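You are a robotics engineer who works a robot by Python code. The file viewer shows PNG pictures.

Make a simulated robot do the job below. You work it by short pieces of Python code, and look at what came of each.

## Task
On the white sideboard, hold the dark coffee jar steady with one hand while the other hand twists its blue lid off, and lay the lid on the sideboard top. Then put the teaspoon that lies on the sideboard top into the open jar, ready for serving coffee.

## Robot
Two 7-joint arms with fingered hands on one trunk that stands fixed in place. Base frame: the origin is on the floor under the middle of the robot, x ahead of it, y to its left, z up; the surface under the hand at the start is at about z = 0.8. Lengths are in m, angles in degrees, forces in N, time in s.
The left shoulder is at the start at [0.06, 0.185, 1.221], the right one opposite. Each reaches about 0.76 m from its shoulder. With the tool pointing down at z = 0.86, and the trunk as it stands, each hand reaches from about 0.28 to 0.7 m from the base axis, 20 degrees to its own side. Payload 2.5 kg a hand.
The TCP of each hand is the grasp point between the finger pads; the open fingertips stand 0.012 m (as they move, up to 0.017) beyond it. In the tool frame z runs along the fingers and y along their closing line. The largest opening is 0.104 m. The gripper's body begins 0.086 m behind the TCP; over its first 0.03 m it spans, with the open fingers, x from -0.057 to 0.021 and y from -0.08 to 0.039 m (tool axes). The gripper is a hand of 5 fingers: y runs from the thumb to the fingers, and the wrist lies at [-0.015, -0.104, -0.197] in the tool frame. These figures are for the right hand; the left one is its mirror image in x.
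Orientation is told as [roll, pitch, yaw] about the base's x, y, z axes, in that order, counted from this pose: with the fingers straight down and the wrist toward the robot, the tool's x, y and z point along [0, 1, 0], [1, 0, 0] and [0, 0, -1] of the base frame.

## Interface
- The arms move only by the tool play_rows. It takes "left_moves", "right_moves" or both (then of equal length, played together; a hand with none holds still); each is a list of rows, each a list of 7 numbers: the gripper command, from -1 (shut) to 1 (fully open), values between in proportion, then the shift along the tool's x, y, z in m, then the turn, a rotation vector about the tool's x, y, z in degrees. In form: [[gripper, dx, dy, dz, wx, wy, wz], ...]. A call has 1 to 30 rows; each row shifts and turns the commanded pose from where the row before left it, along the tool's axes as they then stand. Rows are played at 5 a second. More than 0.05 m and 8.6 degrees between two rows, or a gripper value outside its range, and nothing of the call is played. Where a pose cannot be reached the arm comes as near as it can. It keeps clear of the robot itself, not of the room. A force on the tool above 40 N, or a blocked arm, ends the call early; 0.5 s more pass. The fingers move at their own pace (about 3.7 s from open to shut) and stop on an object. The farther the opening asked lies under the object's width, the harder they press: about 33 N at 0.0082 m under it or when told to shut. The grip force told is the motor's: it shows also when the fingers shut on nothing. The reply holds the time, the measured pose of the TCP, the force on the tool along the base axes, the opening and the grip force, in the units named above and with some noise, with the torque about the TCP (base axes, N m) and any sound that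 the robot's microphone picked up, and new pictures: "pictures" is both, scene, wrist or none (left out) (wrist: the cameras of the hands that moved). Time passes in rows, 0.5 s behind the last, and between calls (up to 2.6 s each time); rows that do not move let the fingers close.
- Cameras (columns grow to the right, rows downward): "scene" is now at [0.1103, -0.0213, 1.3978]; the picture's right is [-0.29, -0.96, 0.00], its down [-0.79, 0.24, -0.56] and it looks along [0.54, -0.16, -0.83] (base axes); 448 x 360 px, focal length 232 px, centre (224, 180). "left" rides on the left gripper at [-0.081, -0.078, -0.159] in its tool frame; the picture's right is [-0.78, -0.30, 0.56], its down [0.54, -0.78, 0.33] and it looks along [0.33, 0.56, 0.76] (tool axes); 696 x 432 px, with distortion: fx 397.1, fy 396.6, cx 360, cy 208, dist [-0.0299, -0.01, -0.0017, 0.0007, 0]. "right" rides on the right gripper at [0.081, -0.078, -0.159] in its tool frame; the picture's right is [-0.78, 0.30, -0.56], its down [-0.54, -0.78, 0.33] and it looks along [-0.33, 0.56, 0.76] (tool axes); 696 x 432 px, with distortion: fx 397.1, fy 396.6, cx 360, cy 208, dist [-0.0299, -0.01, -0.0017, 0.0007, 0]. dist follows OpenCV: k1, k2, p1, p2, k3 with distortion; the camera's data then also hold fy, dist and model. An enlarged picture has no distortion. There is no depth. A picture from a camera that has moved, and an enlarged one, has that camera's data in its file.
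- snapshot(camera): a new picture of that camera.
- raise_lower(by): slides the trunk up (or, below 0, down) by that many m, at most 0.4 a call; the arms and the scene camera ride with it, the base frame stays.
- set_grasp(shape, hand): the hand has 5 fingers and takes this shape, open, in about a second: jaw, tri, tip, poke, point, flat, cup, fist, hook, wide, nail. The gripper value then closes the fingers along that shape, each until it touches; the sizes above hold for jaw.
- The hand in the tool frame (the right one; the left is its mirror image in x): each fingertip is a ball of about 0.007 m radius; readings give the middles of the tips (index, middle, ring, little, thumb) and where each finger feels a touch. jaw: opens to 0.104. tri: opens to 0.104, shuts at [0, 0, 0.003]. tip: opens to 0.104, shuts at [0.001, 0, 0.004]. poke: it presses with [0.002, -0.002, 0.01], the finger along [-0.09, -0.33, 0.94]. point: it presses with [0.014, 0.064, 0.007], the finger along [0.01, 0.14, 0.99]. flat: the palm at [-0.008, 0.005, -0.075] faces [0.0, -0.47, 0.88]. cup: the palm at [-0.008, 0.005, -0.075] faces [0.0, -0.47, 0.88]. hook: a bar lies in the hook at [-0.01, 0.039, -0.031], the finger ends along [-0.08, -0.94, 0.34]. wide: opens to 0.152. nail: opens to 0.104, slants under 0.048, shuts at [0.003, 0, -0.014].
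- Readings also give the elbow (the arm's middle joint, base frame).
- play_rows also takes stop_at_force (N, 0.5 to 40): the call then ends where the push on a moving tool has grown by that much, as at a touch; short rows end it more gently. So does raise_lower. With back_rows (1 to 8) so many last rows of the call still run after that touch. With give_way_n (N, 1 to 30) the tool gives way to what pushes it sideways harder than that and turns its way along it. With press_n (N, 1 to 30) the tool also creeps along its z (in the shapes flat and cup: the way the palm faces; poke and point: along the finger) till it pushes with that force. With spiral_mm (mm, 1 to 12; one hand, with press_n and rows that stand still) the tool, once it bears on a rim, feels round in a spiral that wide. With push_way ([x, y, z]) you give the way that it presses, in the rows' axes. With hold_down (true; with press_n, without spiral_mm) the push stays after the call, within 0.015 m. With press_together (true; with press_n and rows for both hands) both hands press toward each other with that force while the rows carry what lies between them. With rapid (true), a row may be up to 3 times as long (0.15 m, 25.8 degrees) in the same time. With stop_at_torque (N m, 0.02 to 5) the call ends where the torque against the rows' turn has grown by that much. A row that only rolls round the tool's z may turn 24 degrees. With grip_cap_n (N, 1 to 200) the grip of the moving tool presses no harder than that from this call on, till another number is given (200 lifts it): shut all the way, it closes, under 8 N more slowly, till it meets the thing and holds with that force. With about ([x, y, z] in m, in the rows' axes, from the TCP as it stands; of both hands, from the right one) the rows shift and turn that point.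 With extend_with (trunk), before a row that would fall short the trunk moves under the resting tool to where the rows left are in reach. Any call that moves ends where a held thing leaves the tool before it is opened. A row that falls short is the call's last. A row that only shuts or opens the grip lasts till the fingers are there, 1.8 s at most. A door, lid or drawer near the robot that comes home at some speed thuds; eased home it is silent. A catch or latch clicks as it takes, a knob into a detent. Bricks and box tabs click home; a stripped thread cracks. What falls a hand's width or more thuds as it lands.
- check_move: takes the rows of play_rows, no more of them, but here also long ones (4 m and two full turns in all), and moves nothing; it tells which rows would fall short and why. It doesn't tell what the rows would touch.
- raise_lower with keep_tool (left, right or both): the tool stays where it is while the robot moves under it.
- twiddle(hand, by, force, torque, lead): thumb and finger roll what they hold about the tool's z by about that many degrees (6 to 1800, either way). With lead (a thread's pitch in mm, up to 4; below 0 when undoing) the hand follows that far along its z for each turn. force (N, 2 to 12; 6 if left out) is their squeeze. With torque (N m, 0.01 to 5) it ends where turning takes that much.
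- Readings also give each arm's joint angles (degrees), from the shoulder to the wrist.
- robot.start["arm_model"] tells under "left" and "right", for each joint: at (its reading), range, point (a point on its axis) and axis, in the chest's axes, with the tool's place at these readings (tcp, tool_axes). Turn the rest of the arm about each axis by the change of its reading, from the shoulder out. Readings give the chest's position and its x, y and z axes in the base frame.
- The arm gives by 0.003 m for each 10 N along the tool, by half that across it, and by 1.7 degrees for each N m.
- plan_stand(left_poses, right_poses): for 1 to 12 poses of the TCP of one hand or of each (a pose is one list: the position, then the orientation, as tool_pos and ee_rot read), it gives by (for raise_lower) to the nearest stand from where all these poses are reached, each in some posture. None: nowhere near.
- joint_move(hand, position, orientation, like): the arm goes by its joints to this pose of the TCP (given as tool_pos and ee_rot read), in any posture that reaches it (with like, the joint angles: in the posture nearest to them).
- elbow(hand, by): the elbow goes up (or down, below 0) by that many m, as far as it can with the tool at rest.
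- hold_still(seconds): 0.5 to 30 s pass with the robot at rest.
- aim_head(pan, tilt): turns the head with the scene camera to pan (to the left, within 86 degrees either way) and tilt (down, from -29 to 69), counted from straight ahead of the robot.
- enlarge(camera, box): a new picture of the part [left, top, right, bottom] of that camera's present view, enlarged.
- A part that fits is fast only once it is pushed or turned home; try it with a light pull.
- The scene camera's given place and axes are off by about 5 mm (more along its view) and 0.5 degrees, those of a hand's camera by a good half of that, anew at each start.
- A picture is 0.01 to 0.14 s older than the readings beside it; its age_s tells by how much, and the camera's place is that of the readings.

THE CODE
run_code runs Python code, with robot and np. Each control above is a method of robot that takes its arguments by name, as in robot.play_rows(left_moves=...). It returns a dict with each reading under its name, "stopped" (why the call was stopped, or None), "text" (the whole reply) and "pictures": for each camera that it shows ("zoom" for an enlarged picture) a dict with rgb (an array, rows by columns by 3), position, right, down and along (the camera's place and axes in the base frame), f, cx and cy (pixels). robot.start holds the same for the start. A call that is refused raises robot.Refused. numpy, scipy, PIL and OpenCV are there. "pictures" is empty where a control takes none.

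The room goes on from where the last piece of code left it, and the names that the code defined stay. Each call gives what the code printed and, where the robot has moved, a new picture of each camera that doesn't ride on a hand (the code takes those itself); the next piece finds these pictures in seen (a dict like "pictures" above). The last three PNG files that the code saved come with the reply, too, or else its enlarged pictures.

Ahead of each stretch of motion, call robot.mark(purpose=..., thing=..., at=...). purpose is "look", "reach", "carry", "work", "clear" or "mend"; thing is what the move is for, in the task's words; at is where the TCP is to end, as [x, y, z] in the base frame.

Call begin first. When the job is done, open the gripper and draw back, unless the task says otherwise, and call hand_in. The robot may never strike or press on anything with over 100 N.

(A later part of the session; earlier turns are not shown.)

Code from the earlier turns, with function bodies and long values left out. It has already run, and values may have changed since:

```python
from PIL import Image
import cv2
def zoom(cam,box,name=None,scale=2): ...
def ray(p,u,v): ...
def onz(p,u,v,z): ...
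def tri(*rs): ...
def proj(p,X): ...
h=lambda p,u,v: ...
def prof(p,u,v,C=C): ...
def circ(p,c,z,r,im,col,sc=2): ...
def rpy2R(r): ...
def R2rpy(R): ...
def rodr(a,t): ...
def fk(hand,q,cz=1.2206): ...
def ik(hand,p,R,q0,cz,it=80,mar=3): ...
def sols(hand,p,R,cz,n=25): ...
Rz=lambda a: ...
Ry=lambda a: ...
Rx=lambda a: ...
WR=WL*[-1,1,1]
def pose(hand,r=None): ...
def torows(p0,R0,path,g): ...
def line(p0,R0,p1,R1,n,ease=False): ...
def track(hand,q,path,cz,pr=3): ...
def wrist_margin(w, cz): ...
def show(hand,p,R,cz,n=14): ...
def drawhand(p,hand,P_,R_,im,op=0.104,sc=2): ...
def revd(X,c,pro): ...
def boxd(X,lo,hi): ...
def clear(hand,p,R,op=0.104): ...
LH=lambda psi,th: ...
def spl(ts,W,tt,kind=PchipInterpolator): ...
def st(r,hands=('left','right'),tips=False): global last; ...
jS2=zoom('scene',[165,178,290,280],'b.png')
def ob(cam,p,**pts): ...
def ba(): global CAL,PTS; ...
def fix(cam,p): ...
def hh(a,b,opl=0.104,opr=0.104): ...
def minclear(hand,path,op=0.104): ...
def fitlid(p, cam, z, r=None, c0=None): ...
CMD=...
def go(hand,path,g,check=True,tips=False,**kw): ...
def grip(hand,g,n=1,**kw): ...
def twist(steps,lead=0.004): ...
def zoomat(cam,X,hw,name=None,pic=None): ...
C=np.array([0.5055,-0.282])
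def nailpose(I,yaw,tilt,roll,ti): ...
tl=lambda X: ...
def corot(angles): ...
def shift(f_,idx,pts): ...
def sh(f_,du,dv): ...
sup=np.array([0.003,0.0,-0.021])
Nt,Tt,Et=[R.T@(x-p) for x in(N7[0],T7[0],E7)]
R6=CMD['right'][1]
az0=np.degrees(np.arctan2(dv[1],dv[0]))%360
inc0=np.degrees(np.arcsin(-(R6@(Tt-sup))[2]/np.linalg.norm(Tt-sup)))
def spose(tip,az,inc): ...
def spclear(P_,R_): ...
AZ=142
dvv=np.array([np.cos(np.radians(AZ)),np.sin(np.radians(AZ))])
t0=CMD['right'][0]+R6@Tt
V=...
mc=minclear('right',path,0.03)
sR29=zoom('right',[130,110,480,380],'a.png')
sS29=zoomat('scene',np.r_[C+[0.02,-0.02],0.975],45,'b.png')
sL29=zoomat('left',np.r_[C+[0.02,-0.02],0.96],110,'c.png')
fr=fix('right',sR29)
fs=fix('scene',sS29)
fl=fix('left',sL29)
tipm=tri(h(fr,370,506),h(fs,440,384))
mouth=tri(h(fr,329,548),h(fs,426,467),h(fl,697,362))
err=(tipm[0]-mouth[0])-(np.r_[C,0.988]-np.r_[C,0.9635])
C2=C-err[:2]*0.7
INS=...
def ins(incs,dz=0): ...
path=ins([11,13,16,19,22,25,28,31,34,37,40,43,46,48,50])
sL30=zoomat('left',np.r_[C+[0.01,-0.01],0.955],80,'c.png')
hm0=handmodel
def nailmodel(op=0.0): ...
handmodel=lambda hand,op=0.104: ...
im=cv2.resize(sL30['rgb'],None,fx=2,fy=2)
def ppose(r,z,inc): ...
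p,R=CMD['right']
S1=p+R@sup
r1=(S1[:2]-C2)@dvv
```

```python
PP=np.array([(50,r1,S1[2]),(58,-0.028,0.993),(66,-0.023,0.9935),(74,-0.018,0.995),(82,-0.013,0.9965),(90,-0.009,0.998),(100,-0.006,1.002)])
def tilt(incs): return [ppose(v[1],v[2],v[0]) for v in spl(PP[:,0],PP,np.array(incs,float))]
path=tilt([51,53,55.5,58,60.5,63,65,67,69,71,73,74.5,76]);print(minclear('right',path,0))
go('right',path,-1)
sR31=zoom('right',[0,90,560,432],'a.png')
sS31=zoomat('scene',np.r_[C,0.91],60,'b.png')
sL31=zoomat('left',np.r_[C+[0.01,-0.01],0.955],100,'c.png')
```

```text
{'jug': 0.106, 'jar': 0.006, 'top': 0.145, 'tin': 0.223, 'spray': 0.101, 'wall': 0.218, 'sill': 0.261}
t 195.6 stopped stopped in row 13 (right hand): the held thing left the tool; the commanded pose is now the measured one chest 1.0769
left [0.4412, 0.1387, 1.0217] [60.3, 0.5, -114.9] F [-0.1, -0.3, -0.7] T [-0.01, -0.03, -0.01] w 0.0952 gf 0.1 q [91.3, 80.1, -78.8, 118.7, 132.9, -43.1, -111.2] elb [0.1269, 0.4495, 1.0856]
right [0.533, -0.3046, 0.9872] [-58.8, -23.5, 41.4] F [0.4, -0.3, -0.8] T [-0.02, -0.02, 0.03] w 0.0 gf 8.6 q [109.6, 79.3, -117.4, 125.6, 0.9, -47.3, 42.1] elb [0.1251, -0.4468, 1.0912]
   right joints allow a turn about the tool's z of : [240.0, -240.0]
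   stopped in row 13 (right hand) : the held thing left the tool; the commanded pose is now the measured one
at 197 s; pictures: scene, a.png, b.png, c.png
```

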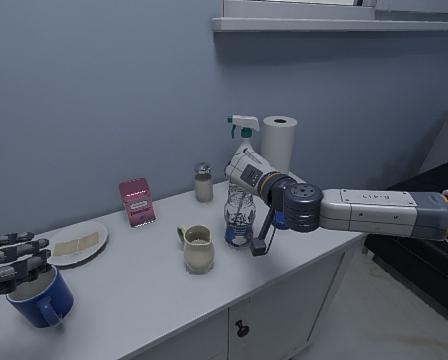

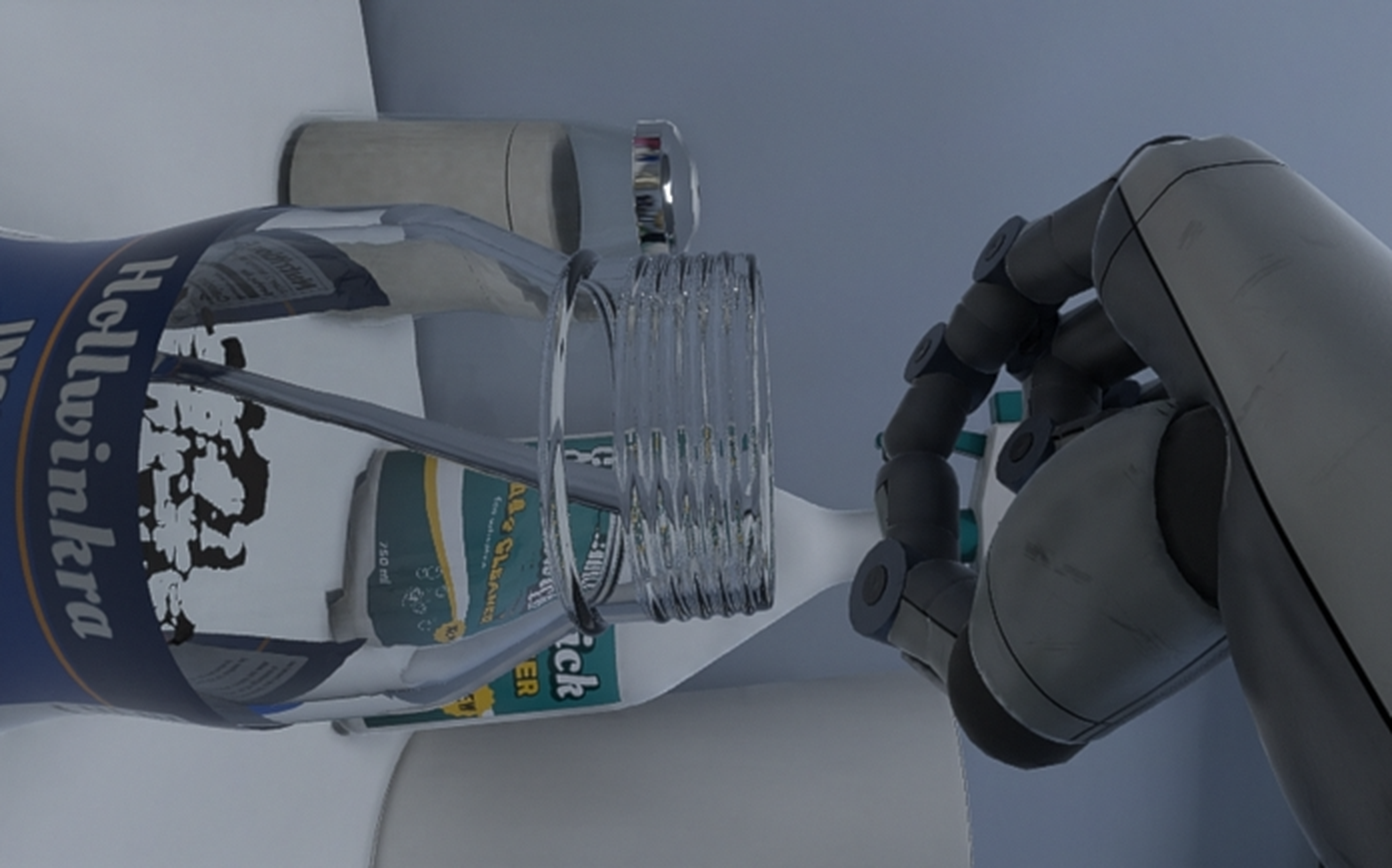

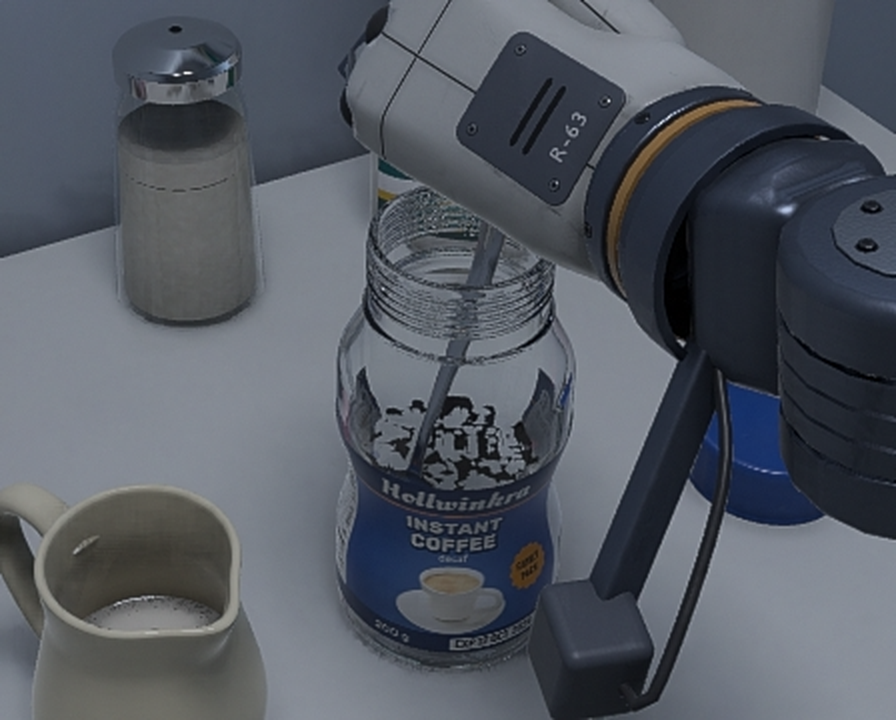

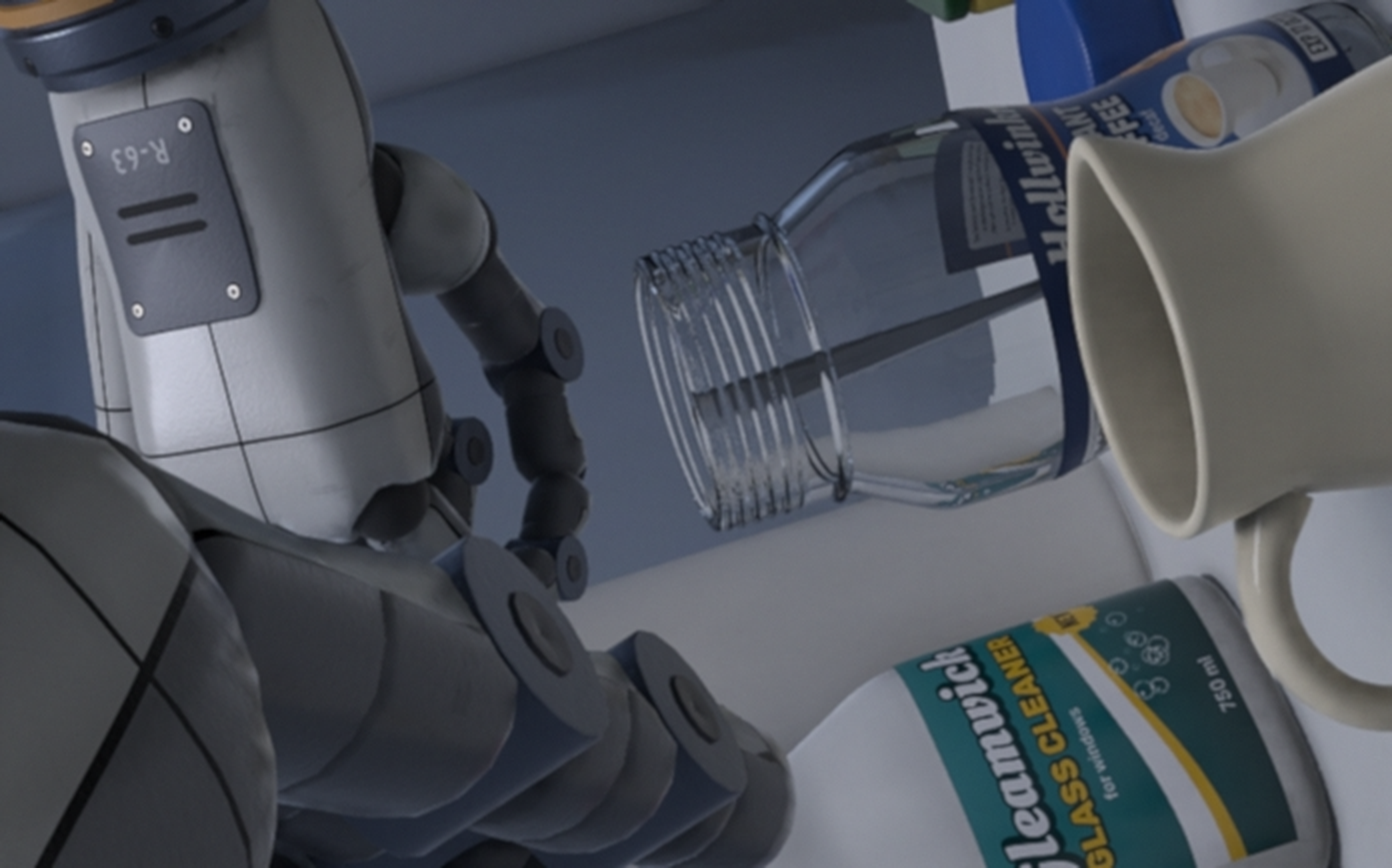

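```python
p,R=CMD['right'];n=19
Re=spose([0,0,0],AZ,50)[1];ln=line(p,R,p,Re,n,True)
V=spl([0,.35,1],[p,p+[-0.003,-0.012,0.06],[0.47,-0.39,1.11]],(lambda t:t*t*(3-2*t))(np.arange(1,n+1)/n))
path=[(v,b) for v,(_,b) in zip(V,ln)]
mc=[clear('right',*q,min(0.104,0.0056*i)) for i,q in enumerate(path)];mc={k:min(c[k] for c in mc) for k in mc[0]};print(mc);assert mc['jar']>=0.005 and mc['spray']>0.03
robot.mark(purpose='clear',thing='coffee jar with the teaspoon',at=list(path[-1][0]))
go('right',path,1,grip_cap_n=200)
F=robot.snapshot(camera='scene')['pictures']['scene'];Image.fromarray(F['rgb']).resize((896,720),Image.LANCZOS).save('a.png')
zf=zoom('scene',[165,178,290,280]);Image.fromarray(cv2.resize(np.hstack([jS2['rgb'],zf['rgb']]),None,fx=1.6,fy=1.6)).save('b.png')
z=zoomat('scene',np.array([0.505,-0.35,0.87]),65,'c.png')
```

```text
{'jug': 0.108, 'jar': 0.008, 'top': 0.148, 'tin': 0.226, 'spray': 0.127, 'wall': 0.232, 'sill': 0.23}
t 201.5 stopped None chest 1.0769
left [0.4411, 0.1387, 1.0217] [60.3, 0.5, -114.9] F [1.2, -0.4, -0.5] T [0.03, 0.03, -0.02] w 0.0952 gf 0.1 q [91.3, 80.1, -78.8, 118.7, 132.9, -43.1, -111.2] elb [0.1269, 0.4495, 1.0856]
right [0.4712, -0.3892, 1.1111] [-32.4, -16.5, 32.3] F [0.2, -0.1, -0.1] T [-0.01, -0.02, 0.01] w 0.0928 gf 0.0 q [134.8, 86.5, -99.1, 104.8, 84.7, -64.4, -18.4] elb [0.0899, -0.4546, 1.0974]
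   right joints allow a turn about the tool's z of : [170.0, -150.0]
at 203 s; pictures: scene, a.png, b.png, c.png
```

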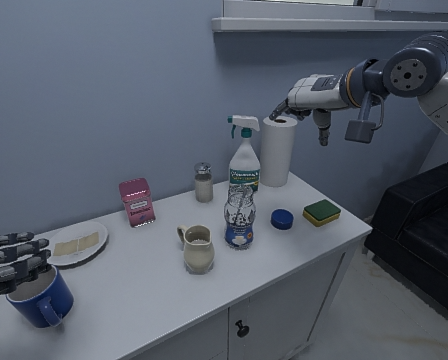

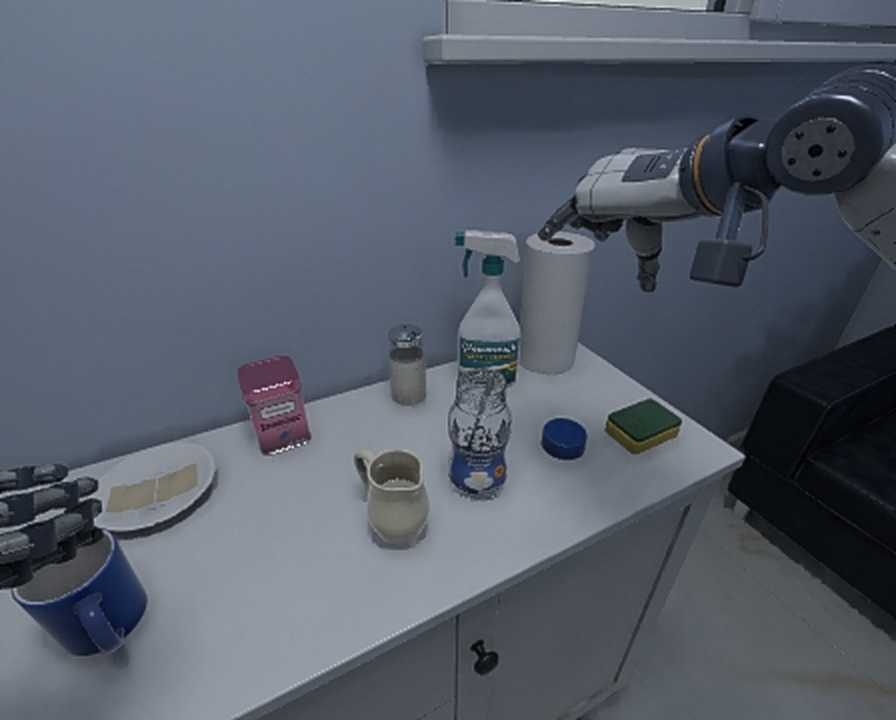

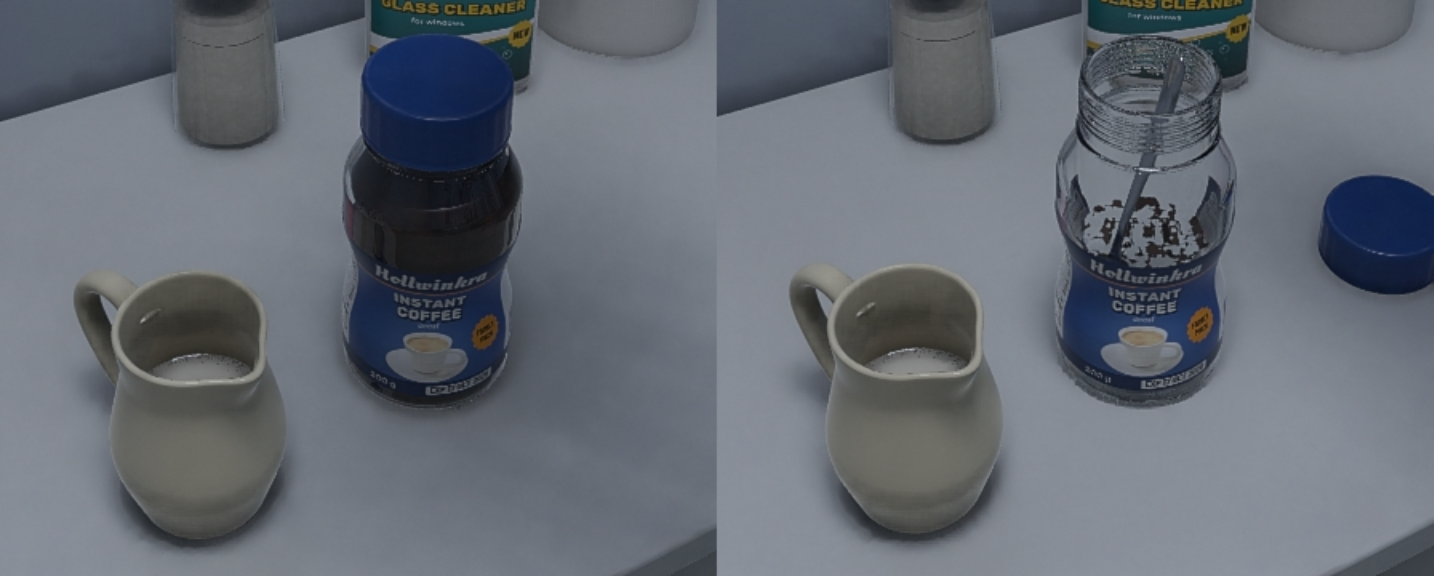

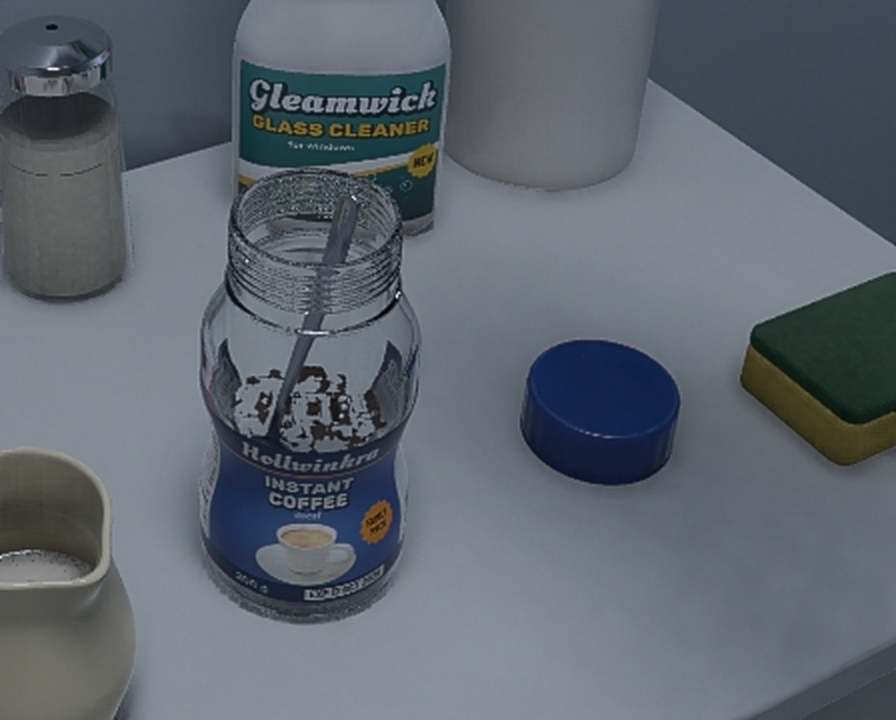

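Request:
hand_in()

```text
Handed in.
```

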